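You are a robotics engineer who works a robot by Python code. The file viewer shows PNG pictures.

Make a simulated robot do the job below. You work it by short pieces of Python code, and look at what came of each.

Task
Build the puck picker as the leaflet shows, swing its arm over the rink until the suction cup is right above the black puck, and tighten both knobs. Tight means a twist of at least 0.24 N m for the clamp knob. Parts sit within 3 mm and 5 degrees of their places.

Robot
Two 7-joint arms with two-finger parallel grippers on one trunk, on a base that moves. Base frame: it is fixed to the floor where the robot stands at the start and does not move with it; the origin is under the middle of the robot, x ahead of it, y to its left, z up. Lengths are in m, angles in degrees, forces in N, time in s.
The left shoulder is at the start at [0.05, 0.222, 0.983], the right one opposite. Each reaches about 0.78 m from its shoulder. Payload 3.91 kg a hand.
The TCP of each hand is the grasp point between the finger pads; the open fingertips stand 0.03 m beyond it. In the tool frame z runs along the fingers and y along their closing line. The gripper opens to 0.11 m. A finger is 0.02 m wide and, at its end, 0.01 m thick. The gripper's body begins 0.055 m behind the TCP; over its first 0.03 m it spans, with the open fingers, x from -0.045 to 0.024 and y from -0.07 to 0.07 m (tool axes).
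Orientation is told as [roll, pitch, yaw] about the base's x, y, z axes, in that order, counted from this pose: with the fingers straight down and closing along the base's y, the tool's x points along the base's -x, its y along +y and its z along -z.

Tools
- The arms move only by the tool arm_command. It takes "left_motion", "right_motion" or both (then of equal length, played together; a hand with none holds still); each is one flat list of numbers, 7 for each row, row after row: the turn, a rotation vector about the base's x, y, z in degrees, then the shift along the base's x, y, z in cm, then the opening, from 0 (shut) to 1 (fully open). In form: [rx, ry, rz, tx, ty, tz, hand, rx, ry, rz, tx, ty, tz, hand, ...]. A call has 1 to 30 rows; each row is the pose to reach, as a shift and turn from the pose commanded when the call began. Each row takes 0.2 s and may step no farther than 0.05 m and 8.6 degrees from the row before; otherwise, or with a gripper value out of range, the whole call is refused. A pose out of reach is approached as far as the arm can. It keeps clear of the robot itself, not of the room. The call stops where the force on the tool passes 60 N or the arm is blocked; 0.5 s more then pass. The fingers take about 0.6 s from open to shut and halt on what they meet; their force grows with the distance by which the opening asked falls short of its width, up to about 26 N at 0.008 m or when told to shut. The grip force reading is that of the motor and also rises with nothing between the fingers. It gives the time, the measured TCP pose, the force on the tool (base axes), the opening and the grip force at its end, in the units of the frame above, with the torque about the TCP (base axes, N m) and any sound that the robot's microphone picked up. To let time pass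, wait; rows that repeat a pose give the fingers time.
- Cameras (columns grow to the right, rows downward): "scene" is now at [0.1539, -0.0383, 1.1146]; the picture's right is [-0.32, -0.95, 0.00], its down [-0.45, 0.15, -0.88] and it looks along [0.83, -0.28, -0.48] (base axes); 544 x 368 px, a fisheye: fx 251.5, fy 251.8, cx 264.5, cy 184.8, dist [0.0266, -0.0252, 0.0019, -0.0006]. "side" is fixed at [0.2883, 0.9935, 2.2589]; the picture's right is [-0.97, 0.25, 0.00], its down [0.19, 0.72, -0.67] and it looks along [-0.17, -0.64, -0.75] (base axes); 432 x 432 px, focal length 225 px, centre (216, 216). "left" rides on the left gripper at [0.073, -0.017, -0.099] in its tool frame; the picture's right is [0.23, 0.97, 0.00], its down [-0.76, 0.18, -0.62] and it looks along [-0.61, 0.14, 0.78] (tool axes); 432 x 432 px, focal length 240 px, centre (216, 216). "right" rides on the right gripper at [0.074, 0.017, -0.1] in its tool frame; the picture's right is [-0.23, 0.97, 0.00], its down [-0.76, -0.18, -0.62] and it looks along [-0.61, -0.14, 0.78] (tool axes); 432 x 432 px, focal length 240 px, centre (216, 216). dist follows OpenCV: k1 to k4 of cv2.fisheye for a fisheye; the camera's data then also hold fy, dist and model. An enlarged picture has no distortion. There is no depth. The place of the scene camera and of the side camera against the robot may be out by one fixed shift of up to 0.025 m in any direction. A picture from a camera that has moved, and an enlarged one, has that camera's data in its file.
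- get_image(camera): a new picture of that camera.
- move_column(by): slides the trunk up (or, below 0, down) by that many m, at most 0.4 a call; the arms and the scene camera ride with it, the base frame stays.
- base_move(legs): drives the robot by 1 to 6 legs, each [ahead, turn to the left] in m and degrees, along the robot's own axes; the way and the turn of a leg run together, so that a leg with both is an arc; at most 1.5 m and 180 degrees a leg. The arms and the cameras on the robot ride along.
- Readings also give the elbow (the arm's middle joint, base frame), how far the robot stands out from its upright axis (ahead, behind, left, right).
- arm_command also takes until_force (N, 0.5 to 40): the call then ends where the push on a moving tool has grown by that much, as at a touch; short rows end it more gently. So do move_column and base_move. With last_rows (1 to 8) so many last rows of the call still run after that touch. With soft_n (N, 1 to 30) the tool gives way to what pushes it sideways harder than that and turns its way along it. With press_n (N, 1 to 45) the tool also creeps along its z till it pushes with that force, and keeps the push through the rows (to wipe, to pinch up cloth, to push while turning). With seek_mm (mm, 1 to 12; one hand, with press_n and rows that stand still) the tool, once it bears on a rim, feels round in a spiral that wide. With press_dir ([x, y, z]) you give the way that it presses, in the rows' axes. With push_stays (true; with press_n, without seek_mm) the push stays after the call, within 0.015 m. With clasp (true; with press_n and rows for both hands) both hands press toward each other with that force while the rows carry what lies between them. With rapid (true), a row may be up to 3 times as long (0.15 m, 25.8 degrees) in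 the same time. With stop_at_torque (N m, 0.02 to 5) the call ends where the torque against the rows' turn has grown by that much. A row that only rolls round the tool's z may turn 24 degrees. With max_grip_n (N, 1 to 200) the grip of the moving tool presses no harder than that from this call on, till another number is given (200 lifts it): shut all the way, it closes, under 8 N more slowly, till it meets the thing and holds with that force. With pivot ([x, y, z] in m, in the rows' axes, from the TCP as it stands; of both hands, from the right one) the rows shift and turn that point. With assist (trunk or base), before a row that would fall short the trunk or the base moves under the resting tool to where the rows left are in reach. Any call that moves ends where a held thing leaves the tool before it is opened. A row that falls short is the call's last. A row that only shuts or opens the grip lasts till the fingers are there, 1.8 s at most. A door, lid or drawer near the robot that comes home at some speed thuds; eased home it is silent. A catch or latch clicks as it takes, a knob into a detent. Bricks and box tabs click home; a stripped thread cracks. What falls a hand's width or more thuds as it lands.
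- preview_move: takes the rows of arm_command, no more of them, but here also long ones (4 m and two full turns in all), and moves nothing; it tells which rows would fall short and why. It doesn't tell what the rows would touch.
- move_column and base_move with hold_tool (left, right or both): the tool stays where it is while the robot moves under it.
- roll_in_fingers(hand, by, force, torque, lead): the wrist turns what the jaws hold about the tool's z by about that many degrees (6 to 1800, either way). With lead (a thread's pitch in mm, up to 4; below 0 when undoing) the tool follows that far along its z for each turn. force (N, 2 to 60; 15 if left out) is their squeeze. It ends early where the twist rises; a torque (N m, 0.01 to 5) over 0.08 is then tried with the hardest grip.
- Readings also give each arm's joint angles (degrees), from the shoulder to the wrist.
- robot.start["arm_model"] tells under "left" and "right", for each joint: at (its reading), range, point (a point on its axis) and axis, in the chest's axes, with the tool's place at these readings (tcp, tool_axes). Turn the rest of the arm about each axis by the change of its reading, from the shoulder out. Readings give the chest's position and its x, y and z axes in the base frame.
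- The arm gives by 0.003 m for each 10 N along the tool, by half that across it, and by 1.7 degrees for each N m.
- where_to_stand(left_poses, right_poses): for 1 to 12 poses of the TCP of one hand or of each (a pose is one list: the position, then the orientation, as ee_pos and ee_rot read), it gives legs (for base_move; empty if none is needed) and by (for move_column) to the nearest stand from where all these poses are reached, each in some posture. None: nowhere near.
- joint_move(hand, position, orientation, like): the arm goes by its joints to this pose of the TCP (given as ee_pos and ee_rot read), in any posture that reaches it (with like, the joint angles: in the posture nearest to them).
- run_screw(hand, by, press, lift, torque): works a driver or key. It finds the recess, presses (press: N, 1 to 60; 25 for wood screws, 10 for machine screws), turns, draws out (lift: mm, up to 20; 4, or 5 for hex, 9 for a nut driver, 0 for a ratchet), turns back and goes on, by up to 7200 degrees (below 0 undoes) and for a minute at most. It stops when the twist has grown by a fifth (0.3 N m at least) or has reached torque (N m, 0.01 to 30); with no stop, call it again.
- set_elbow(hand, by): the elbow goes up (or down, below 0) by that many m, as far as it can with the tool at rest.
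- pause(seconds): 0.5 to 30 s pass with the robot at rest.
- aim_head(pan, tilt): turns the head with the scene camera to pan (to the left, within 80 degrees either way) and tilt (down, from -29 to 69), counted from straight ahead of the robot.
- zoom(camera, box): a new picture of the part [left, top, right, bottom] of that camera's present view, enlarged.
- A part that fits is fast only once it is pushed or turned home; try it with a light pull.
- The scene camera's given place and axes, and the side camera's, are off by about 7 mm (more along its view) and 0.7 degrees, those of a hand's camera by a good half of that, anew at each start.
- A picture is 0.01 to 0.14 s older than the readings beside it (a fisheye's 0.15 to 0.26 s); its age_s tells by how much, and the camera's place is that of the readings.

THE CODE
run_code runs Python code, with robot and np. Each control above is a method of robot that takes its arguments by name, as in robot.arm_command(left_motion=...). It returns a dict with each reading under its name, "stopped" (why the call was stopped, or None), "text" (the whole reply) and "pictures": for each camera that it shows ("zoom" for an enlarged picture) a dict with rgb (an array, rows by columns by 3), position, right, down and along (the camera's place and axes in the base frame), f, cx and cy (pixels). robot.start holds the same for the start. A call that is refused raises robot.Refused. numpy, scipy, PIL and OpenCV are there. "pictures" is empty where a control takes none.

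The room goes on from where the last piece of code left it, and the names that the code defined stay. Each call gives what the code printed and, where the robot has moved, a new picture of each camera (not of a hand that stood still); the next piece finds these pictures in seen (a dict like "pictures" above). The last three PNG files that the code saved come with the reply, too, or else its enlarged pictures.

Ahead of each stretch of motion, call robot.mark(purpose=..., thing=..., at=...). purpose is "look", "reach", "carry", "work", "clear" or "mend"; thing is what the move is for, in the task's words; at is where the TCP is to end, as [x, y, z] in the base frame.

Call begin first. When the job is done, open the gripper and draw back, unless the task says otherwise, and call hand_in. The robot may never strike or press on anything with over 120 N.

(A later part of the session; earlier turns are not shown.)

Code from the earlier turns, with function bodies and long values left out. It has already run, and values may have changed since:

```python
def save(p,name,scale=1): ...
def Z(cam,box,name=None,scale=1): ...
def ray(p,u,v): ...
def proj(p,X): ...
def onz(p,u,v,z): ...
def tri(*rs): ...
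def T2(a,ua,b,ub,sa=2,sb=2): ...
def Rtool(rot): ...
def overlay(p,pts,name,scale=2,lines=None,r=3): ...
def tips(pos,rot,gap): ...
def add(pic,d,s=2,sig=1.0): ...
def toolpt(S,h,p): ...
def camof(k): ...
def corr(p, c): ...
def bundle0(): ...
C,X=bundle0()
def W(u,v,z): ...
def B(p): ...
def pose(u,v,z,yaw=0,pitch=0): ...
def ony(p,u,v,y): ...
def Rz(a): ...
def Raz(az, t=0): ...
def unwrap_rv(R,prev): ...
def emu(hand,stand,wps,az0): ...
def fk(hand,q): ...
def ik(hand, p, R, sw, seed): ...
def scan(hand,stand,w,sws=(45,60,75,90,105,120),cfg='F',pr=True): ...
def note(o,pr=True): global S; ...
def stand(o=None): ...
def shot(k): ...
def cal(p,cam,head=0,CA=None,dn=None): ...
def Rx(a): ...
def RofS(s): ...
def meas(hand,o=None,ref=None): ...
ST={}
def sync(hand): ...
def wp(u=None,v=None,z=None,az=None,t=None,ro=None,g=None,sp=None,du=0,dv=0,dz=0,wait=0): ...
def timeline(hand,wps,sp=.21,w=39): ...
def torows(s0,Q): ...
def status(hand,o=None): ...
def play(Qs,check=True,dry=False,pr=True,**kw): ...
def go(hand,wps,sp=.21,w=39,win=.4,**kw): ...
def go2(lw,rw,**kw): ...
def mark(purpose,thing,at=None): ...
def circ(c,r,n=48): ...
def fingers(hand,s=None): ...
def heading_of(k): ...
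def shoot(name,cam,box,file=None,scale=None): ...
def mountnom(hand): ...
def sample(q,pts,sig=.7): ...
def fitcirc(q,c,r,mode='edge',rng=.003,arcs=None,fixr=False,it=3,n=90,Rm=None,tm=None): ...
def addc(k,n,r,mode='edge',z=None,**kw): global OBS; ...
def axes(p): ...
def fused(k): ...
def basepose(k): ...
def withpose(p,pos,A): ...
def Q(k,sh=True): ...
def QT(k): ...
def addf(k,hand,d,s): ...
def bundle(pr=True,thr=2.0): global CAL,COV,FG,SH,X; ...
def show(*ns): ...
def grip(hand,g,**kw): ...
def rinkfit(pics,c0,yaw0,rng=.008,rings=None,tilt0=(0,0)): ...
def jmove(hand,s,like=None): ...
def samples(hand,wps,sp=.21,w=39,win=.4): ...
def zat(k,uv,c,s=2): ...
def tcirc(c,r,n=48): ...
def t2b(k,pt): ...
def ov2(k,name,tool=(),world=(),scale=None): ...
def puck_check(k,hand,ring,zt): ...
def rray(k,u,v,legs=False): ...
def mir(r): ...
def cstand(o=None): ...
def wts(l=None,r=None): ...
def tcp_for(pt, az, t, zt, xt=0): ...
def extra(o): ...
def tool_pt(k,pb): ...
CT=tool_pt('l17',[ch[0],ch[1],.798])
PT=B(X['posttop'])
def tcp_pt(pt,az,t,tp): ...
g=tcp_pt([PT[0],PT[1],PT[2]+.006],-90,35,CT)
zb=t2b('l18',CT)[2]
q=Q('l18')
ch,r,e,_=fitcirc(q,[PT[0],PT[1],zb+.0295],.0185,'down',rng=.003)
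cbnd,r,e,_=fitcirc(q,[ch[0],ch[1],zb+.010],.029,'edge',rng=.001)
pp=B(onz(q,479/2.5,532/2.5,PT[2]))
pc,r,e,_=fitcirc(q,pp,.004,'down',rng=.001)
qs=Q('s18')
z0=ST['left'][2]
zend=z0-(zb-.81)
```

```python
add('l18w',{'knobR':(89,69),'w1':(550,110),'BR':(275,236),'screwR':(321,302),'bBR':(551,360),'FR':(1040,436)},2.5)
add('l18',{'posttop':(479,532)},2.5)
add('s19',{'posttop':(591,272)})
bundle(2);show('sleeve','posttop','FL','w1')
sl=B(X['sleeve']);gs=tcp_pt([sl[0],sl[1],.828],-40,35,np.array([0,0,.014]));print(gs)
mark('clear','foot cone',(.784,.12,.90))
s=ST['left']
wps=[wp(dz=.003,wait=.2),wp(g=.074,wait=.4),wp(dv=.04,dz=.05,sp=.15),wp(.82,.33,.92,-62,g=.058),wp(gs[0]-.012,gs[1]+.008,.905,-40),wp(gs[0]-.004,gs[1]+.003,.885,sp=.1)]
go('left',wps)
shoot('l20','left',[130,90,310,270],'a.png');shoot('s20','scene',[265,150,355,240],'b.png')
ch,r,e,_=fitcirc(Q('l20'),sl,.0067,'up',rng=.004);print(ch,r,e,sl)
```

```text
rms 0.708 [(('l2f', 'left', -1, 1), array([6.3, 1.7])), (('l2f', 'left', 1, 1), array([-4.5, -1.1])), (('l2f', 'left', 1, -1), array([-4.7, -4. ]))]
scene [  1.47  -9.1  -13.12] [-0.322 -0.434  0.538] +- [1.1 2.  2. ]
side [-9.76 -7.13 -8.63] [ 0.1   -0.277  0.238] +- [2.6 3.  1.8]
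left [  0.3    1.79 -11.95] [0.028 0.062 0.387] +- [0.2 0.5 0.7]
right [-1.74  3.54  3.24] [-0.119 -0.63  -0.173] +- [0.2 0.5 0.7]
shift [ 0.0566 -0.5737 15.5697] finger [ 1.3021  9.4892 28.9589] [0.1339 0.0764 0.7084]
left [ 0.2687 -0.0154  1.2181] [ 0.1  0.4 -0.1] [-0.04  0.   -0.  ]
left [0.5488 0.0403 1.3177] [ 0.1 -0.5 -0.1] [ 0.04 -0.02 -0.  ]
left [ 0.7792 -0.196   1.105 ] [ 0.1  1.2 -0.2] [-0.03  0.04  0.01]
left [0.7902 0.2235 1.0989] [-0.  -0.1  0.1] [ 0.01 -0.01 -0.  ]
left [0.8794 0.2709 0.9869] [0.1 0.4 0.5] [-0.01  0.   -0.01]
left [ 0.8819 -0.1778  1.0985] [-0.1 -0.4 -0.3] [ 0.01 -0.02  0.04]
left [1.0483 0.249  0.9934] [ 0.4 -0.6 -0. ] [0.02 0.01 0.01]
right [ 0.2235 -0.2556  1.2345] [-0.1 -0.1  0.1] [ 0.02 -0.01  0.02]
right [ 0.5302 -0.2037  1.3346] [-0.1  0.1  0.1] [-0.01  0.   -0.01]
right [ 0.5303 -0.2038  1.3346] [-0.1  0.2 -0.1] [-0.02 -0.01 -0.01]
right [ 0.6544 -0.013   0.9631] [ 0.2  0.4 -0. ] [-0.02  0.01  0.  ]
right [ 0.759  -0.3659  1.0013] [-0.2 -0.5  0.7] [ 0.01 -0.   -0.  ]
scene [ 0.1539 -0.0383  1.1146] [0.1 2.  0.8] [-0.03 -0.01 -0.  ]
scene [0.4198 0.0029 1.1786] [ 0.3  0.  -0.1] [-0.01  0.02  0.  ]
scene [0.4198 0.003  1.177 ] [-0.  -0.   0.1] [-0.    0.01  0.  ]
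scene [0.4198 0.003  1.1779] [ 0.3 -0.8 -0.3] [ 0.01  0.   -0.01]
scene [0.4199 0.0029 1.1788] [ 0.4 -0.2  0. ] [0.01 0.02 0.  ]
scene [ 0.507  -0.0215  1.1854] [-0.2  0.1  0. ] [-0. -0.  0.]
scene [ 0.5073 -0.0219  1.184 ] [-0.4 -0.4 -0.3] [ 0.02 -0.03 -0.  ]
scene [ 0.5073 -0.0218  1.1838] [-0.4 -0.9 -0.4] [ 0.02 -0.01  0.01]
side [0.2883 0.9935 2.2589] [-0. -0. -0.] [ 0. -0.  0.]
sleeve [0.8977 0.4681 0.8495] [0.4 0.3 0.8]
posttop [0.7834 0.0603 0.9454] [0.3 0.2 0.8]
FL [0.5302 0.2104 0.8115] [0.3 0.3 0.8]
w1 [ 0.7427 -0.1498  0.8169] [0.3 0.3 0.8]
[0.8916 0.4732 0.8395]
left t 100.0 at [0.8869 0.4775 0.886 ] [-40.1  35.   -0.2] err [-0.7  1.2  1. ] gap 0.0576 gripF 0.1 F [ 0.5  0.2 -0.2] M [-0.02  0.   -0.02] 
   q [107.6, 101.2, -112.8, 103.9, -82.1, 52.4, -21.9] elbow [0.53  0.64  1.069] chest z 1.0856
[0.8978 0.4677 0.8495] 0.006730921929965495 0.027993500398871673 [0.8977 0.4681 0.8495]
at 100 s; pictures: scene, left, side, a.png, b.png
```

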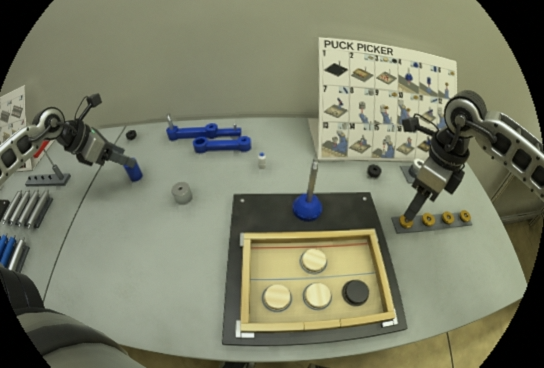

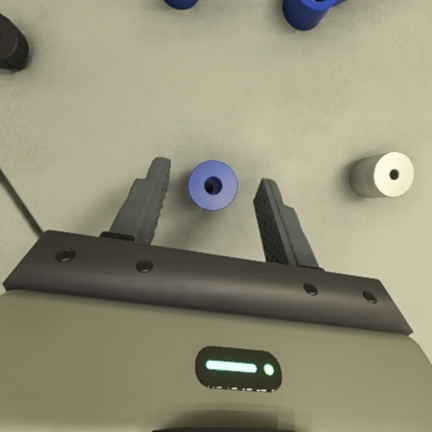

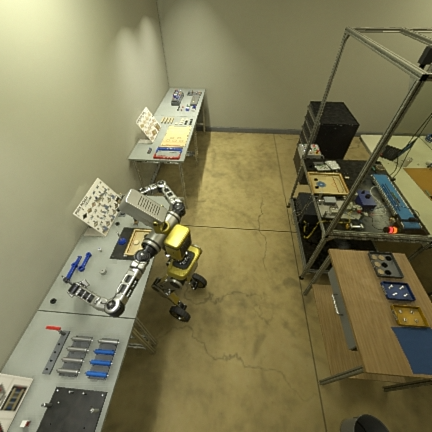

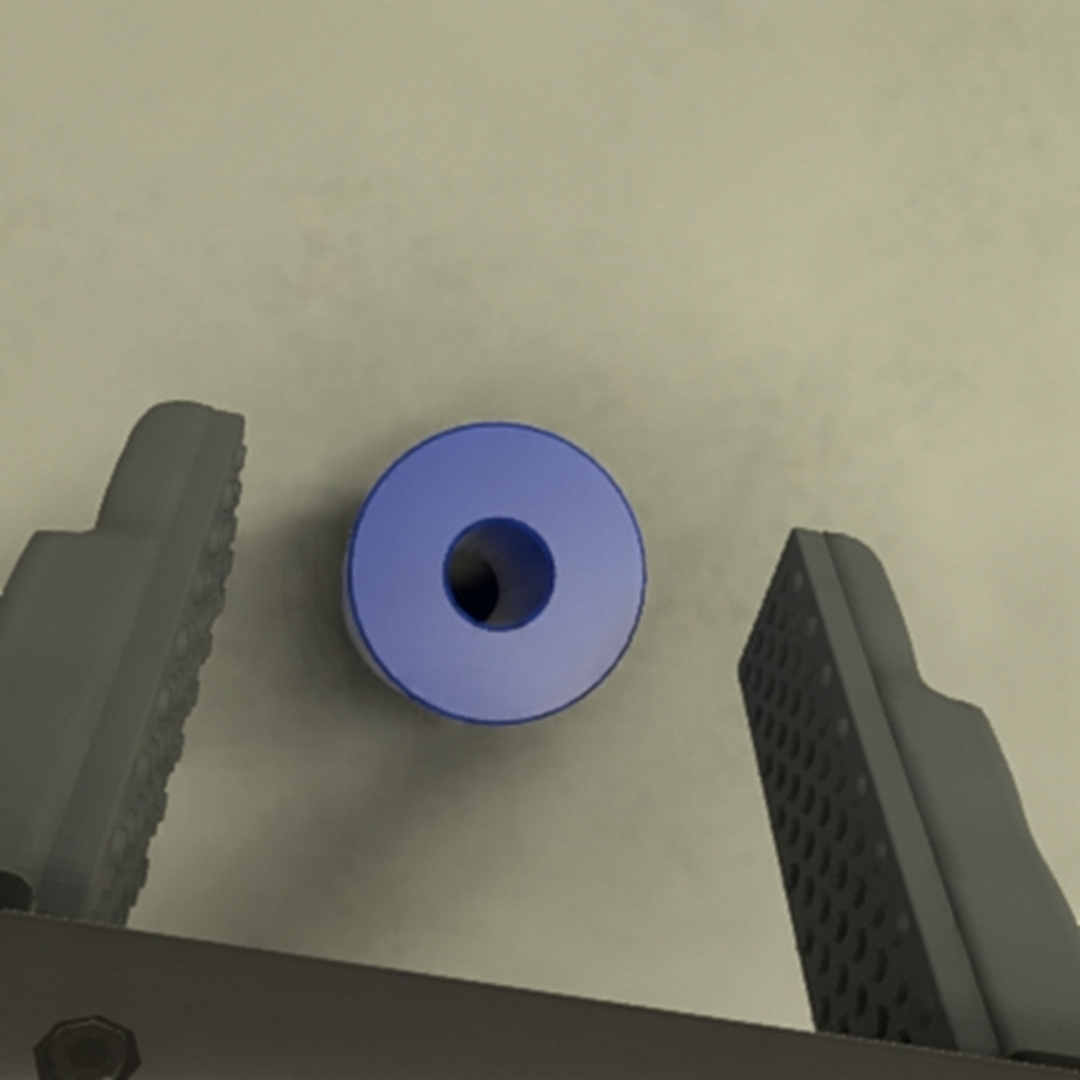

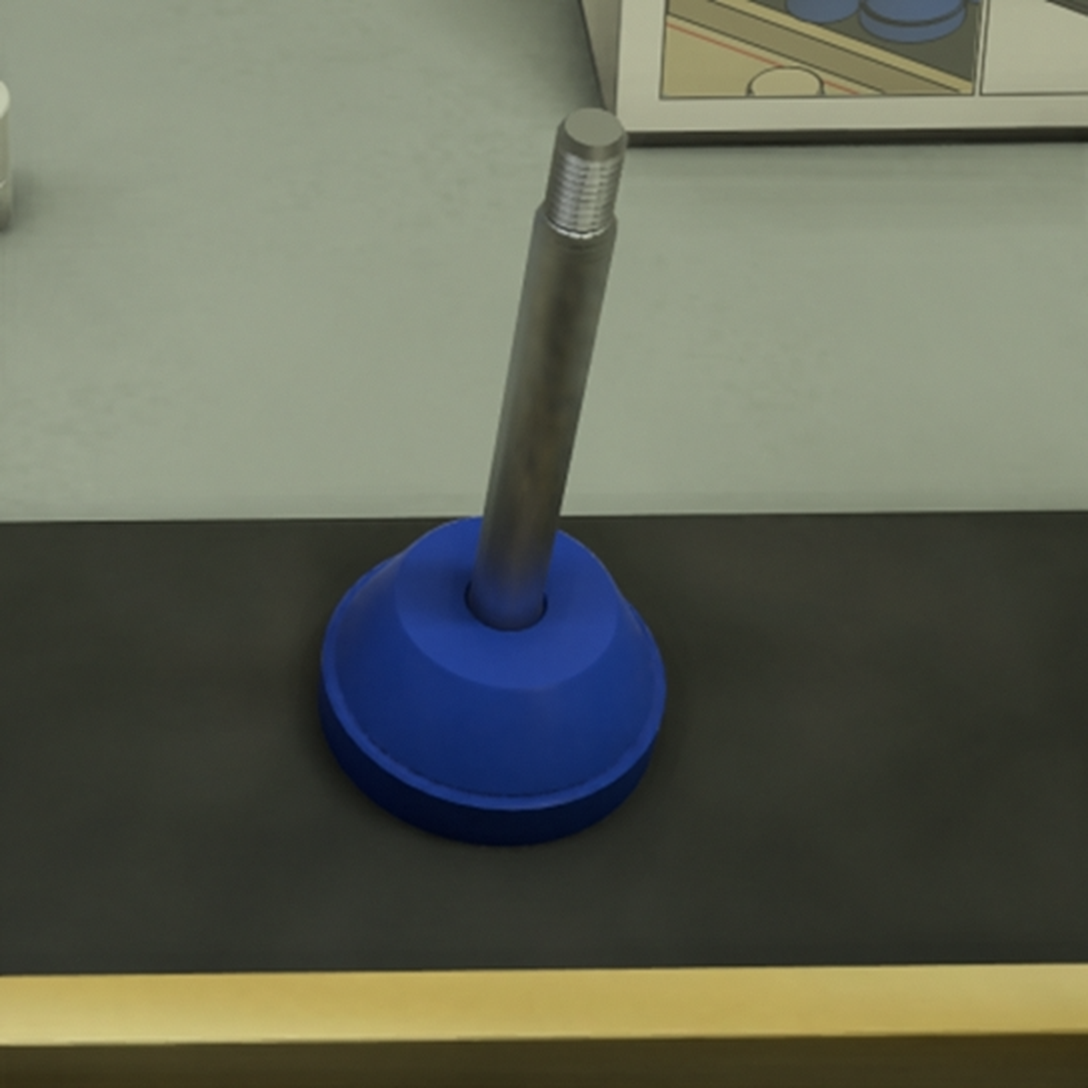

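```python
ZT=.7996;ZP=ZT+.012;PT=B(X['posttop'])
gs=tcp_pt([ch[0],ch[1],ZT+.030],-40,35,np.array([0,0,.014]))
mark('reach','column sleeve',gs)
go('left',[wp(gs[0],gs[1]-.0005,gs[2],sp=.09)])
grip('left',0)
shoot('l21','left',[130,90,310,270])
ch,r,e,_=fitcirc(Q('l21'),B(X['sleeve']),.0067,'up',rng=.003);print(ch,r,e)
CT=tool_pt('l21',[ch[0],ch[1],ZT]);print(CT)
g=tcp_pt([PT[0],PT[1]-.001,PT[2]+.006],-90,35,CT);print(g)
mark('carry','column sleeve',tcp_pt([PT[0],PT[1],ZP+.03],-90,35,CT))
go('left',[wp(dz=.06,sp=.16),wp(.85,.33,.97,-58),wp(g[0],g[1]+.03,g[2]+.015,-90),wp(*g,sp=.08)])
shoot('l22','left',[150,120,290,260],'a.png');shoot('s22','scene',[270,110,360,200],'b.png')
```

```text
left t 101.2 at [0.8911 0.4737 0.842 ] [-40.1  35.   -0.2] err [-0.5  1.4  0.9] gap 0.0576 gripF 0.0 F [ 0.6 -0.2  0.7] M [-0.01 -0.01  0.02] 
   q [103.2, 98.0, -118.1, 101.5, -81.0, 42.7, -23.6] elbow [0.546 0.639 1.07 ] chest z 1.0856
left t 102.2 at [0.8909 0.4739 0.8421] [-40.1  35.   -0.2] err [-0.8  1.5  1. ] gap 0.0336 gripF 25.9 F [ 0.1  0.  -0.3] M [-0.   -0.05  0.01] 
   q [103.2, 98.0, -118.1, 101.5, -81.0, 42.6, -23.7] elbow [0.546 0.639 1.07 ] chest z 1.0856
[0.897  0.4687 0.8495] 0.006820449671847655 0.012755115122226133
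[-0.0176 -0.0001  0.0397]
[0.7833 0.0676 0.994 ]
left t 105.9 at [0.7845 0.0687 0.9947] [-89.8  34.8  -0.1] err [1.2 1.1 0.7] gap 0.0336 gripF 25.8 F [-0.3 -0.9 -0.9] M [ 0.01 -0.04 -0.03] 
   q [112.1, 43.5, -104.8, 110.3, -69.9, 50.8, -8.5] elbow [0.735 0.462 1.17 ] chest z 1.087
at 106 s; pictures: scene, left, side, a.png, b.png
```

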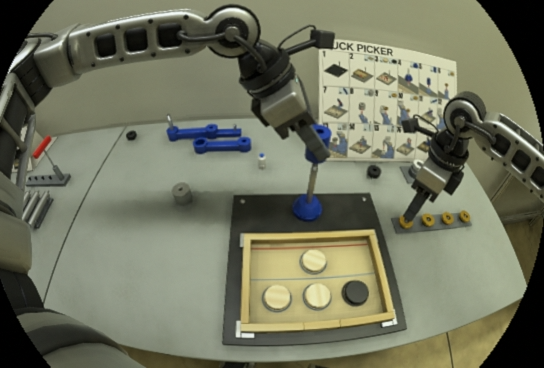

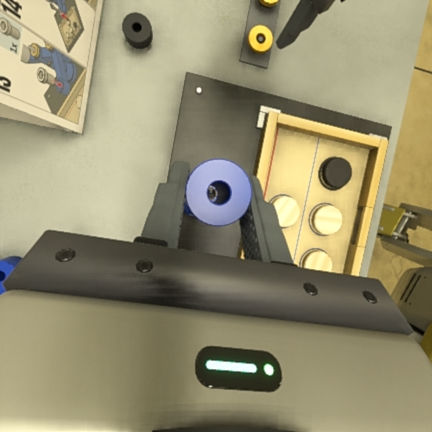

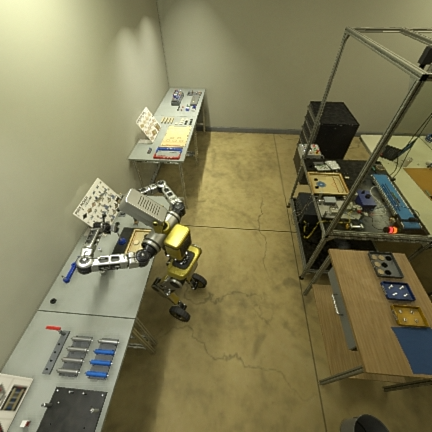

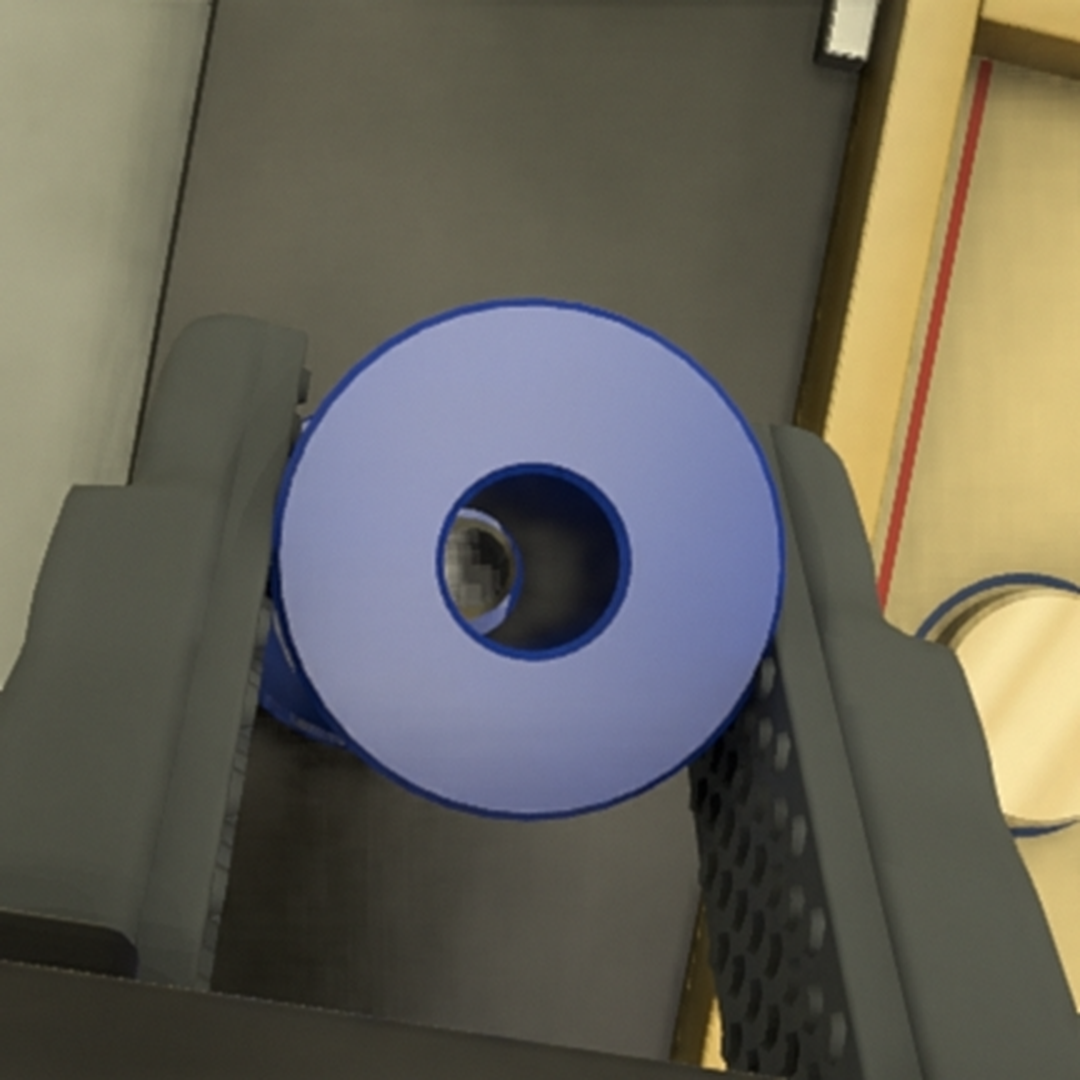

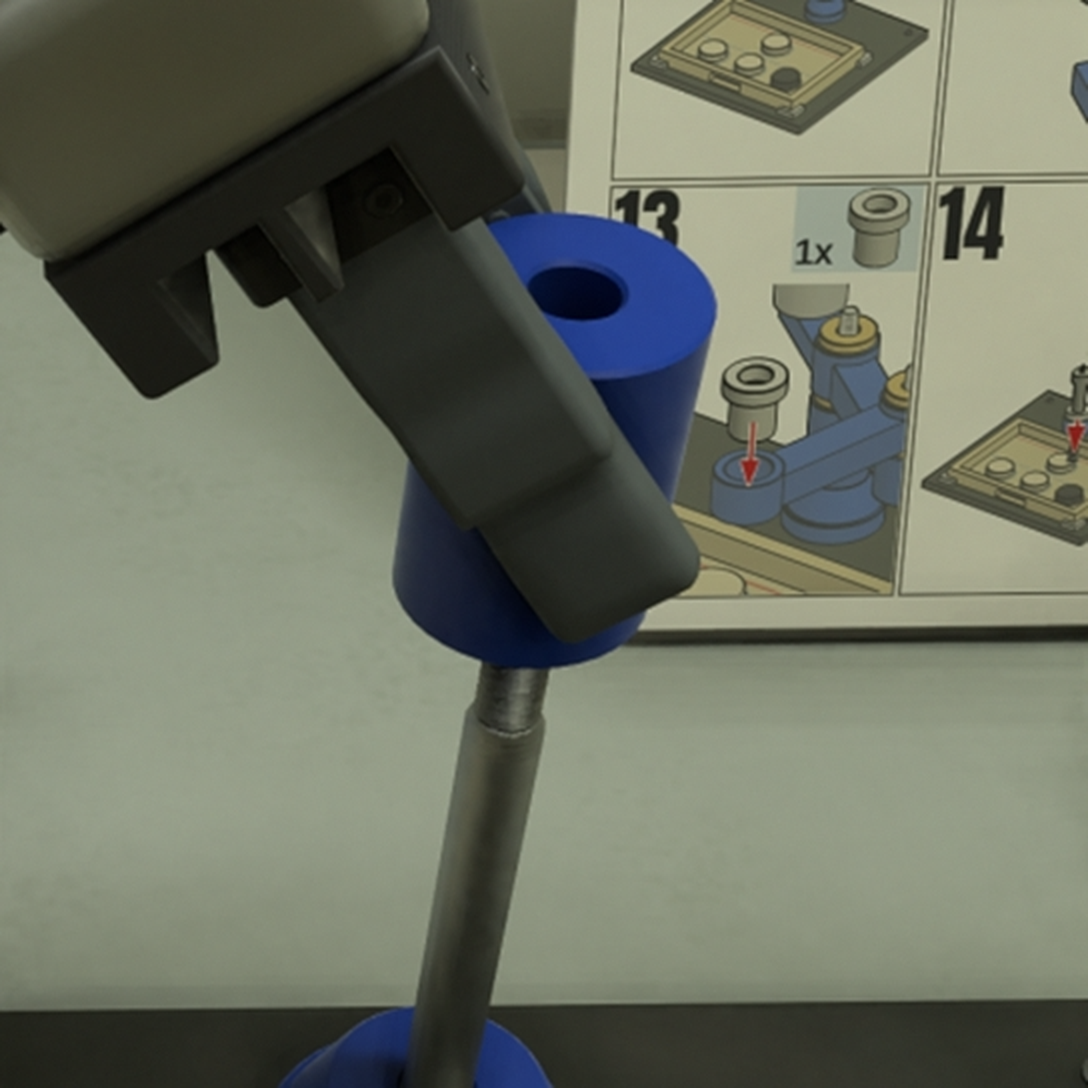

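```python
zb=t2b('l22',CT)[2];q=Q('l22')
ch,r,e,_=fitcirc(q,[PT[0],PT[1],zb+.05],.0068,'up',rng=.003);print('top',ch,r,e,t2b('l22',CT))
pp=B(onz(q,462/2.5,568/2.5,PT[2]))
pc,r,e,_=fitcirc(q,pp,.005,'up',rng=.001,arcs=[(-100,-40),(100,160)],fixr=True);print('post',pp,pc,e)
dd=(pp+pc)/2-ch;print(dd[:2]*1e3)
assert np.linalg.norm(dd[:2])<.003
zend=ST['left'][2]-(zb-(ZP+.03))
o=go('left',[wp(du=dd[0],dv=dd[1],dz=-.002,sp=.015),wp(z=zend-.004,sp=.026)],until_force=5)
print('expected',zend+.0007)
```

```text
top [0.7845 0.0605 1.0019] 0.006828735142852488 0.009496648531613725 [0.7845 0.0607 0.9519]
post [0.7835 0.0598 0.9454] [0.7832 0.0597 0.9454] 0.0358136582651776
[-1.1294 -0.7706]
  >> stopped in row 20 (left hand): the force on the tool changed by as much as was asked; the commanded pose now lies on the row's line, as far along as the tool got []
left t 110.4 at [0.7823 0.0683 0.9101] [-89.8  34.8  -0.2] err [0. 0. 0.] gap 0.0336 gripF 26.3 F [-0.   1.3 -2.1] M [0.03 0.02 0.01] 
   q [104.1, 42.6, -111.4, 111.7, -80.7, 40.7, -6.3] elbow [0.742 0.456 1.135] chest z 1.0873
expected 0.8844402114737201
at 110 s; pictures: scene, left, side
```

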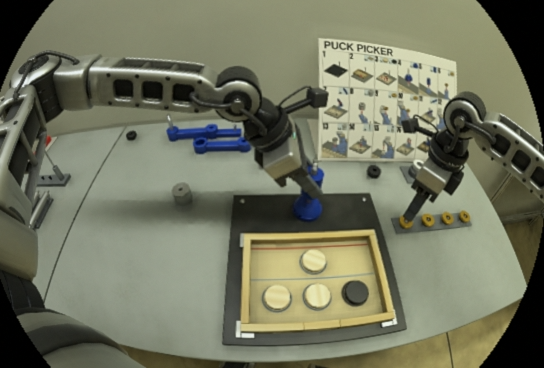

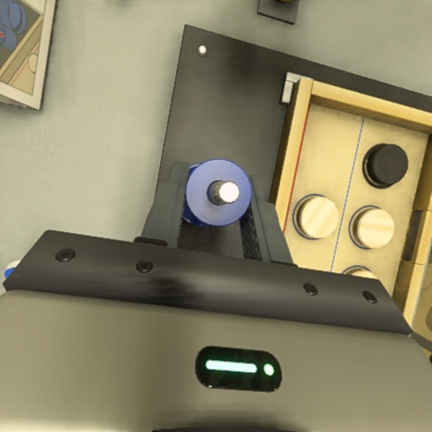

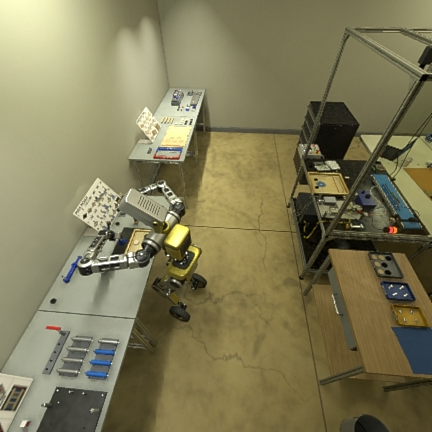

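```python
shoot('l23','left',[175,145,265,235],'a.png');shoot('s23','scene',[270,135,360,225],'b.png')
```

```text
at 110 s; pictures: a.png, b.png
```

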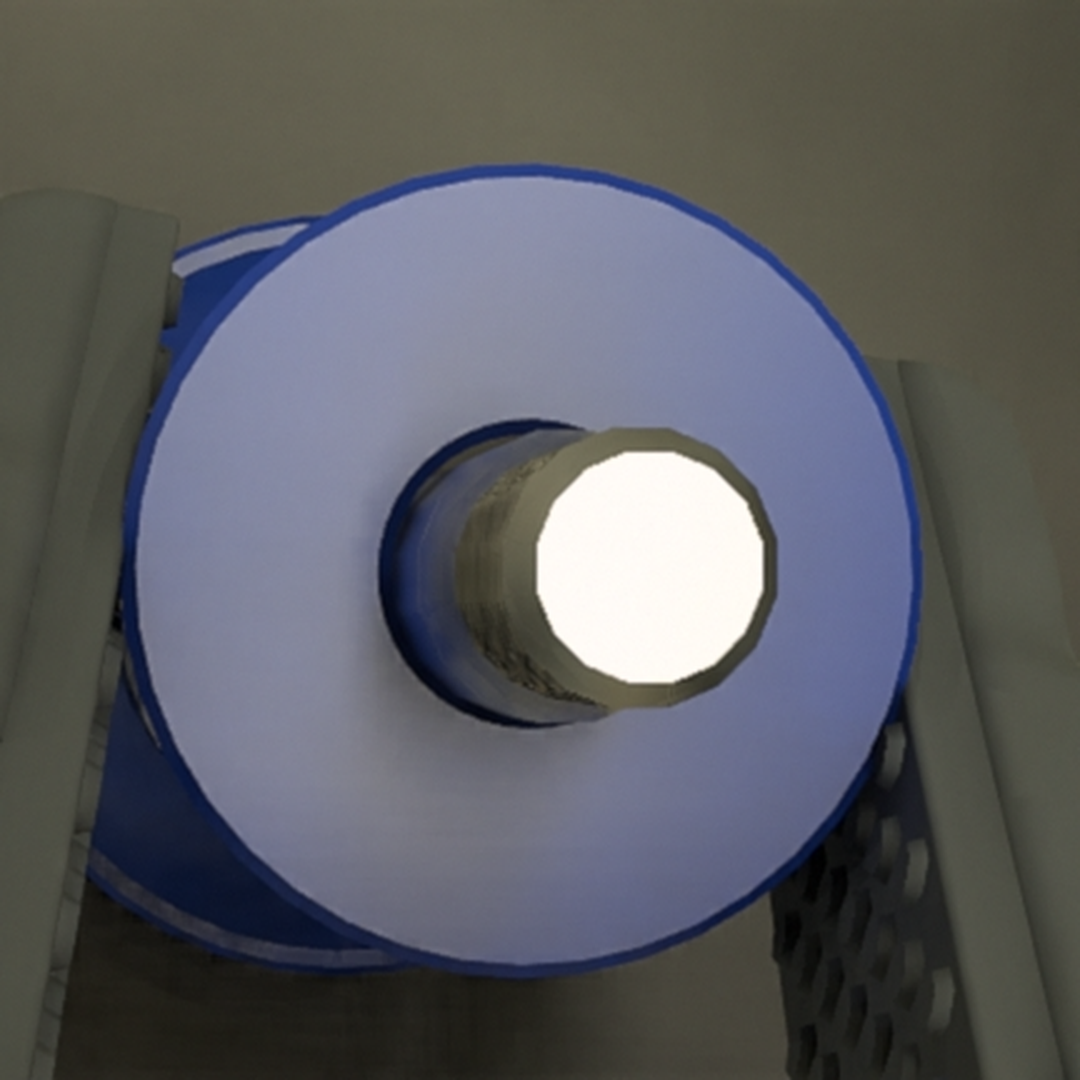

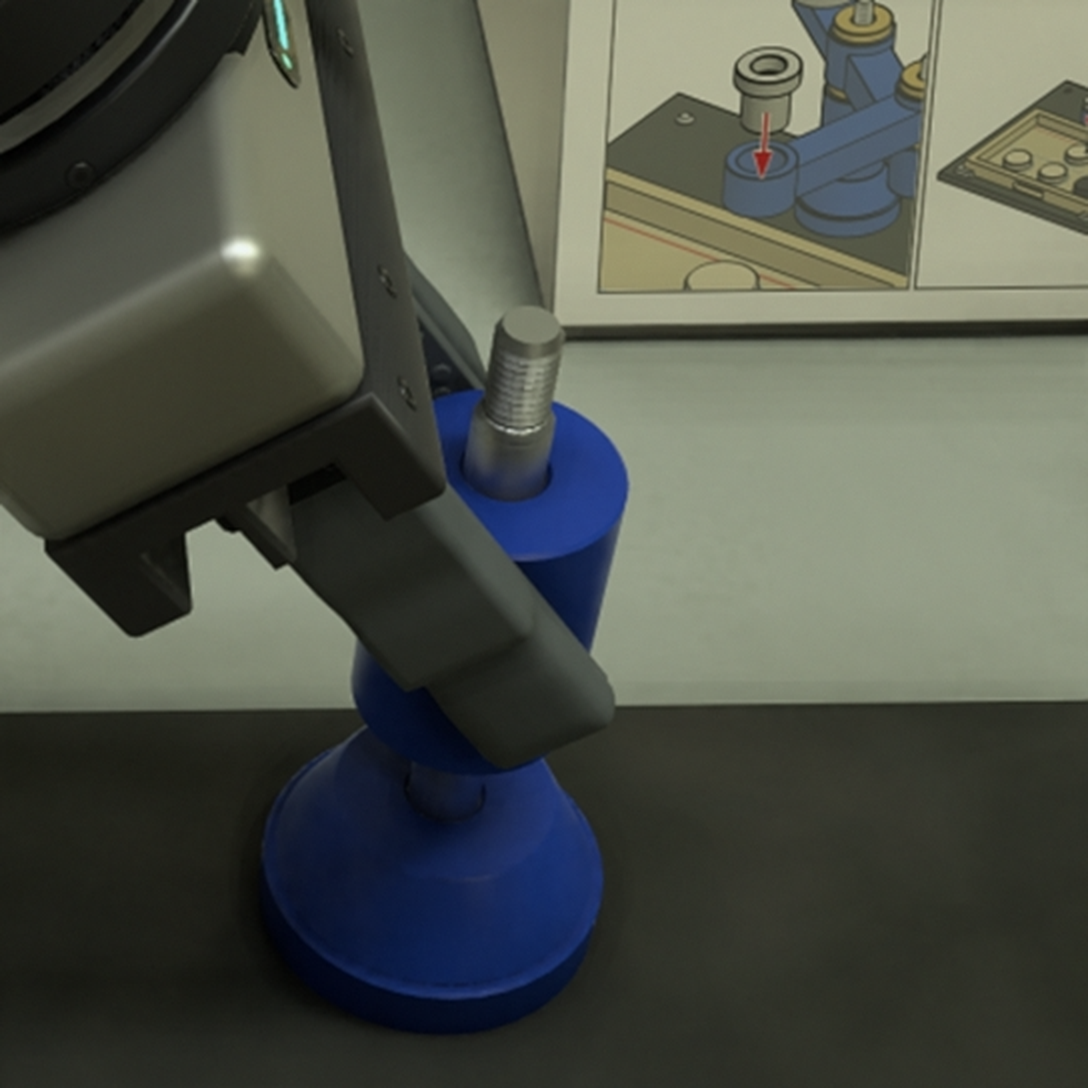

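```python
o=go('left',[wp(dv=.0003,z=.8815,sp=.026)],until_force=8)
shoot('s24','scene',[270,135,360,225],'b.png')
```

```text
left t 112.2 at [0.7829 0.0682 0.8849] [-89.9  35.   -0.1] err [ 0.6 -0.4  3.4] gap 0.0336 gripF 25.6 F [-0.6  1.2  3. ] M [-0.    0.07 -0.05] 
   q [101.1, 42.1, -113.0, 111.1, -84.2, 37.8, -5.7] elbow [0.749 0.449 1.126] chest z 1.0874
at 112 s; pictures: scene, left, side, b.png
```

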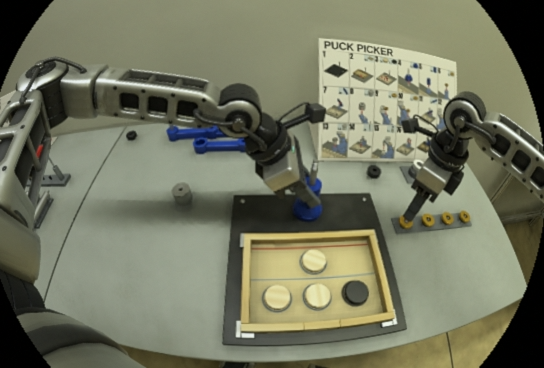

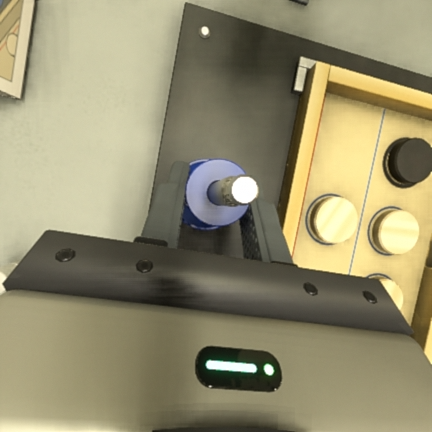

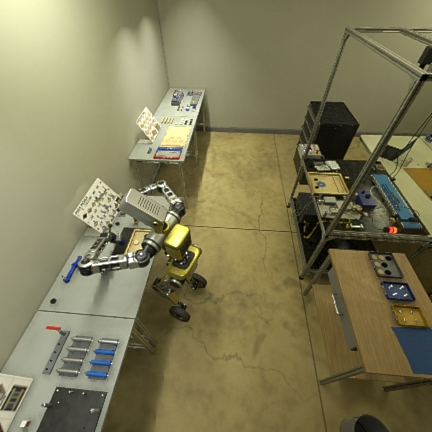

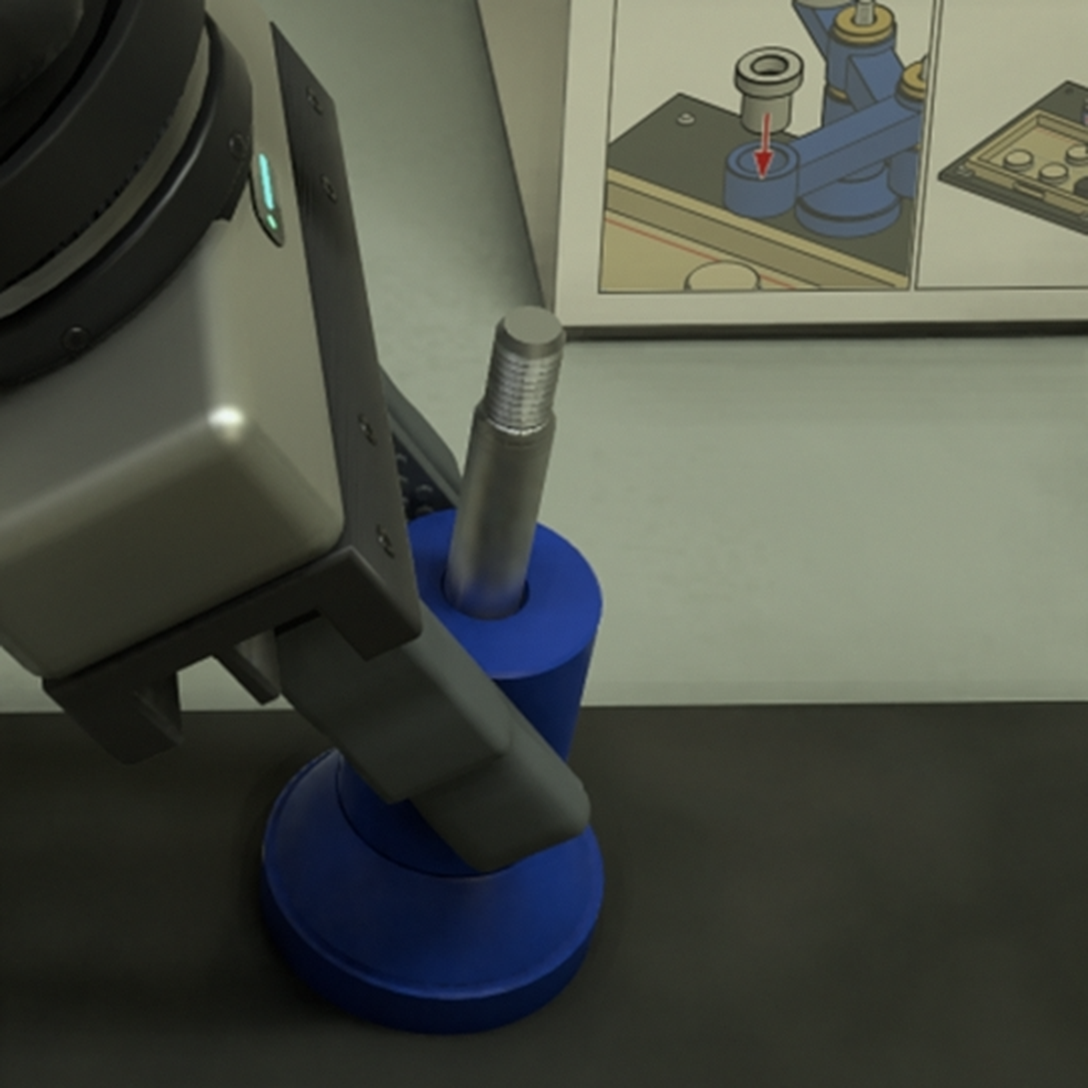

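```python
shoot('r25','right',[160,90,290,220])
w=B(X['w1']);print(w)
for zt in(.817,.818,.819,.820):
    print(zt,[ (lambda f:(f[0][:2].round(4),round(f[1]*1e3,2),round(f[2],2)))(fitcirc(Q(k),[w[0],w[1],zt],.0068,'up',rng=.0015)) for k in('r25','r6','l18w','s0_wash','s6f')])
L=[circ([w[0],w[1],z],.016) for z in(.8185,.8125)]+[circ([w[0],w[1],.8185],.0068)]
ov2('s0_wash','a.png',world=L);ov2('r25','b.png',world=L)
h=B(X['uahub']);st=B(X['stud']);tp=B(X['tailpin']);fb=B(X['fabig']);fs=B(X['fasmall']);print(h,st,tp,fb,fs,B(X['cw']),B(X['fit']))
def box(a,b,wd,z0,z1):
    a=np.array(a[:2]);b=np.array(b[:2]);d=(b-a)/np.linalg.norm(b-a);n=np.array([-d[1],d[0]])*wd/2
    return [np.array([W(*p,z) for p in(a+n,b+n,b-n,a-n,a+n)]) for z in(z0,z1)]
L=[circ([c[0],c[1],z],r) for c,r,zs in[(h,.018,(ZT,ZT+.03)),(st,.018,(ZT,ZT+.03)),(fb,.021,(ZT,ZT+.026)),(fs,.018,(ZT,ZT+.026))] for z in zs]+box(h,st,.02,ZT,ZT+.024)+box(h,tp+[0,-.015,0],.02,ZT,ZT+.016)+box(fb,fs,.02,ZT,ZT+.02)
ov2('s0_arm','c.png',world=L)
```

```text
[ 0.7427 -0.1498  0.8169]
0.817 [(array([ 0.742 , -0.1497]), np.float64(6.78), 0.02), (array([ 0.7422, -0.1504]), np.float64(6.48), 0.12), (array([ 0.7426, -0.1503]), np.float64(6.46), 0.13), (array([ 0.7434, -0.1501]), np.float64(5.94), 0.2), (array([ 0.7429, -0.1506]), np.float64(6.16), 0.3)]
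0.818 [(array([ 0.7423, -0.1495]), np.float64(6.74), 0.02), (array([ 0.7427, -0.1502]), np.float64(6.45), 0.12), (array([ 0.7428, -0.1496]), np.float64(6.44), 0.13), (array([ 0.7415, -0.1495]), np.float64(5.91), 0.21), (array([ 0.7427, -0.1501]), np.float64(6.63), 0.18)]
0.819 [(array([ 0.7427, -0.1493]), np.float64(6.7), 0.02), (array([ 0.7432, -0.1499]), np.float64(6.41), 0.12), (array([ 0.743 , -0.1488]), np.float64(6.41), 0.13), (array([ 0.7403, -0.1492]), np.float64(6.32), 0.13), (array([ 0.7418, -0.1493]), np.float64(6.61), 0.19)]
0.82 [(array([ 0.7431, -0.1491]), np.float64(6.66), 0.02), (array([ 0.7437, -0.1497]), np.float64(6.38), 0.12), (array([ 0.7432, -0.1481]), np.float64(6.39), 0.13), (array([ 0.7391, -0.1489]), np.float64(6.71), 0.11), (array([ 0.7409, -0.1486]), np.float64(6.59), 0.19)]
[1.0564 0.2886 0.8298] [1.0566 0.4037 0.879 ] [1.0565 0.2227 0.8352] [0.9948 0.3094 0.8265] [0.9953 0.1948 0.8261] [0.828  0.3222 0.8322] [0.9231 0.1494 0.8398]
at 112 s; pictures: a.png, b.png, c.png
```

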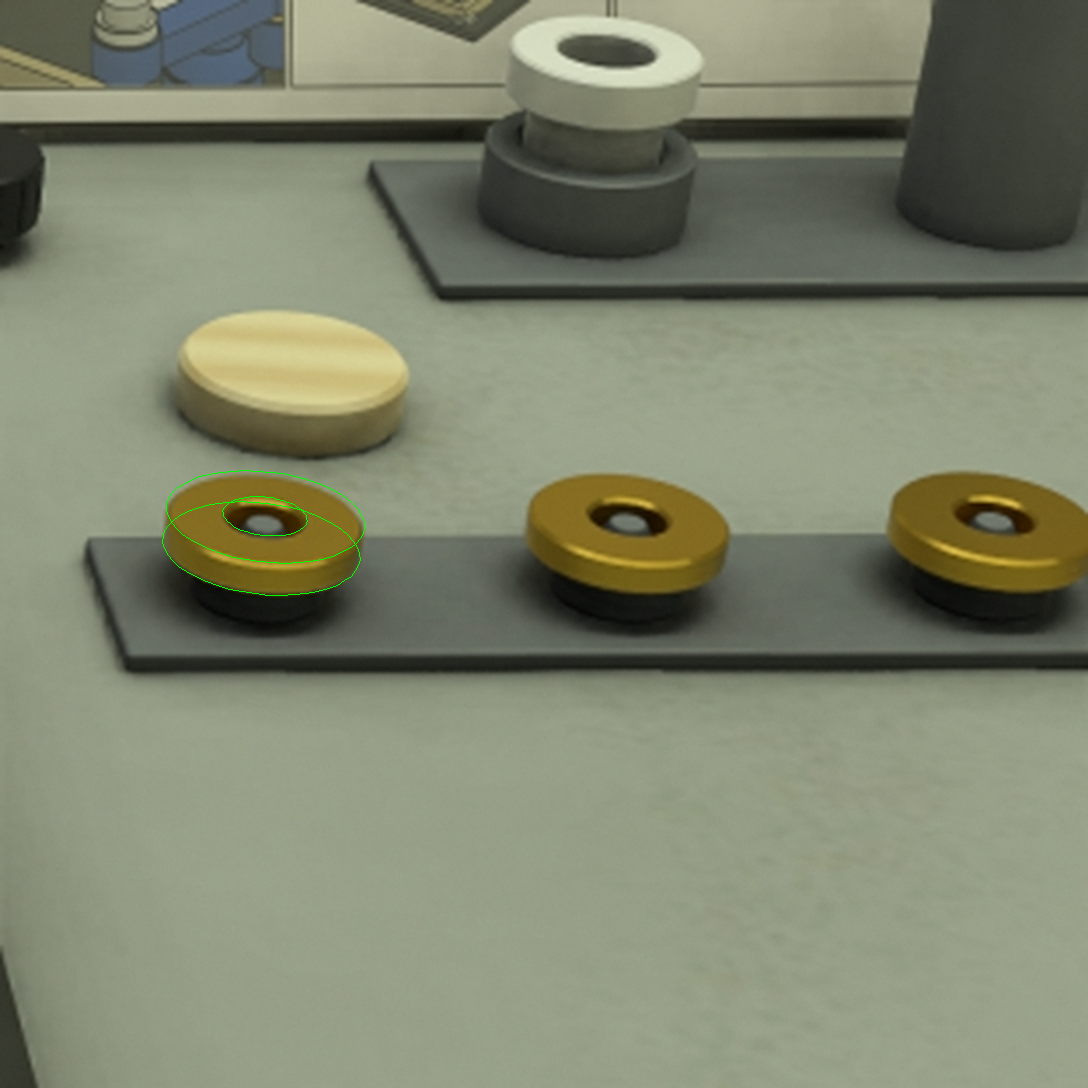

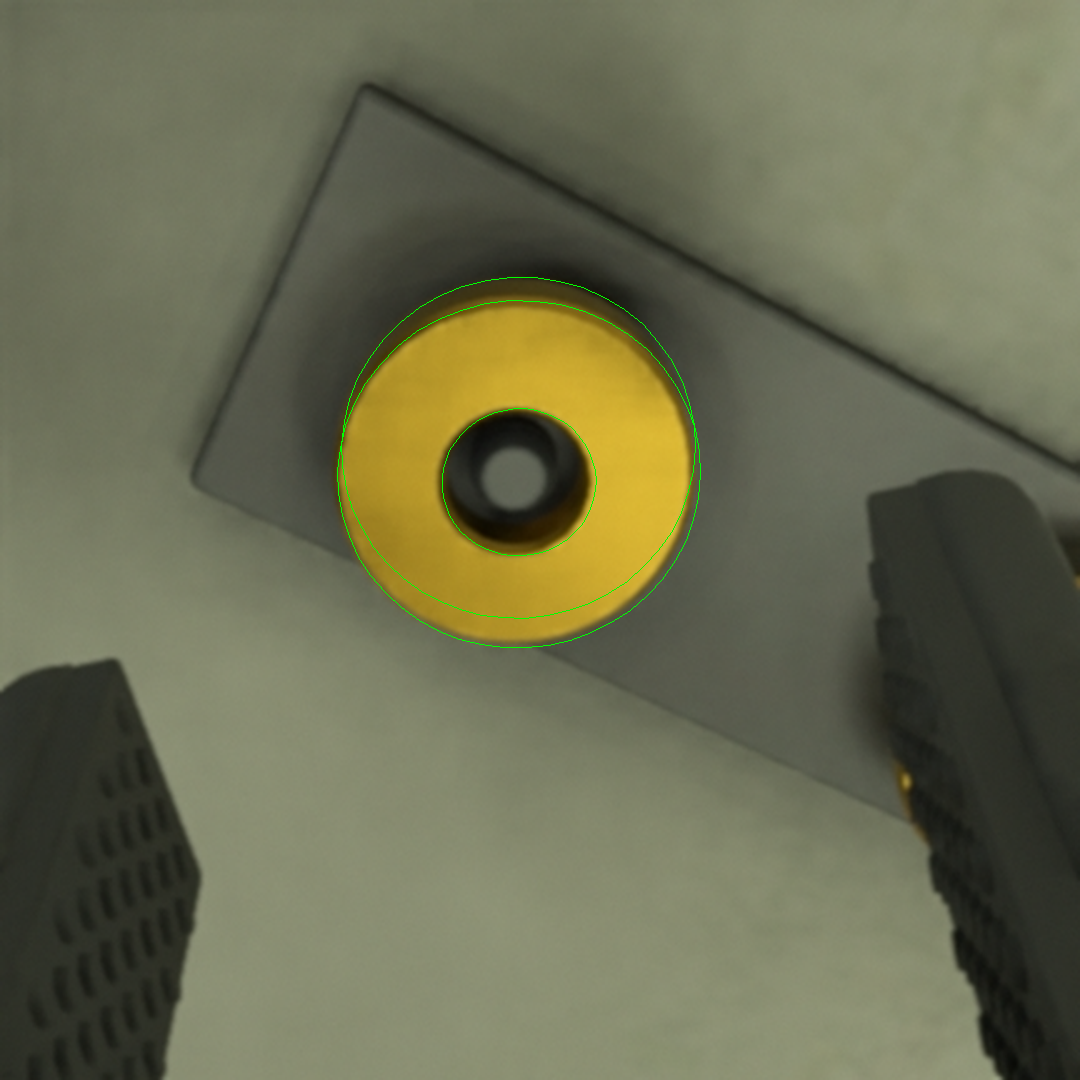

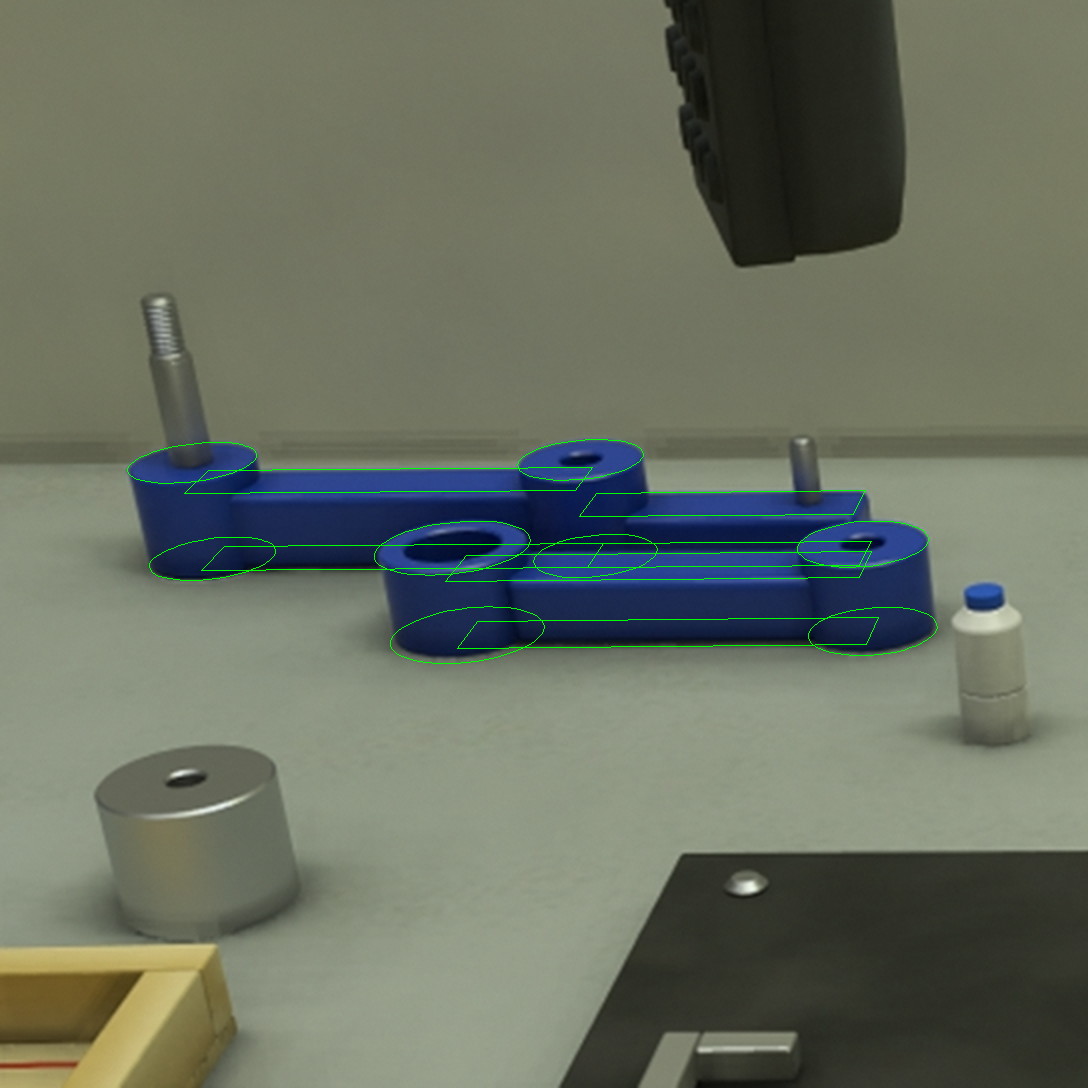

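```python
mark('reach','washer',(.7423,-.1495,.8413))
lw=[wp(dz=.003,wait=.2),wp(g=.054,wait=.4),wp(dv=.04,dz=.05,sp=.15),wp(.86,.22,.965,-90,18,2,.042)]
rw=[wp(.7428,-.1495,.8413,g=.046,sp=.06)]
go2(lw,rw)
grip('right',0)
mark('carry','washer',(PT[0],PT[1],.9205))
lw=[wp(1.02,.345,.93,-90,0,6),wp(1.048,.352,.895,sp=.1)]
rw=[wp(dz=.05,sp=.15),wp(.765,-.04,.985),wp(PT[0]-.003,PT[1]-.012,.992),wp(PT[0],PT[1],.981,sp=.06)]
go2(lw,rw)
shoot('r26','right',[160,110,290,240],'a.png');shoot('s26','scene',[270,115,360,205],'b.png');shoot('l26','left',[80,0,380,300],'c.png')
```

```text
left t 114.9 at [0.8601 0.2207 0.9647] [-90.4  18.1   1.9] err [ 0.1  0.7 -0.3] gap 0.0421 gripF 0.1 F [ 0.3  0.6 -0.5] M [ 0.04  0.04 -0.02] 
   q [113.0, 57.6, -109.4, 102.6, -71.0, 70.8, -29.3] elbow [0.703 0.524 1.152] chest z 1.0903
right t 114.9 at [ 0.7439 -0.1489  0.8422] [40.  -0.1  0.1] err [1.1 0.6 0.9] gap 0.0458 gripF 0.0 F [ 0.4  0.6 -0.7] M [ 0.03 -0.01  0.02] 
   q [85.2, 36.7, -94.0, 92.2, -94.1, 83.5, -3.5] elbow [ 0.502 -0.302  1.07 ] chest z 1.0903
right t 115.6 at [ 0.7439 -0.1488  0.8421] [40.  -0.1  0.1] err [1.1 0.7 0.8] gap 0.0306 gripF 26.4 F [ 0.3  0.2 -0.4] M [-0.03 -0.01  0.01] 
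   q [85.2, 36.7, -94.0, 92.2, -94.1, 83.5, -3.5] elbow [ 0.502 -0.302  1.069] chest z 1.0903
left t 118.1 at [1.0481 0.352  0.8932] [-90.4   0.3   5.9] err [ 0.1  0.  -1.8] gap 0.0421 gripF 0.0 F [-0.2 -0.1 -0.1] M [ 0.02 -0.   -0.02] 
   q [97.1, 38.8, -111.7, 41.9, -75.2, 77.1, -69.7] elbow [0.754 0.432 1.113] chest z 1.0916
right t 118.1 at [0.7836 0.061  0.9818] [40.  -0.2  0.1] err [0.2 0.8 0.8] gap 0.0306 gripF 26.1 F [-0.1  0.3 -1.3] M [ 0.02 -0.    0.  ] 
   q [98.6, 2.6, -85.8, 75.5, -82.7, 96.7, 14.3] elbow [ 0.603 -0.158  1.138] chest z 1.0916
at 118 s; pictures: scene, right, left, side, a.png, b.png, c.png
```

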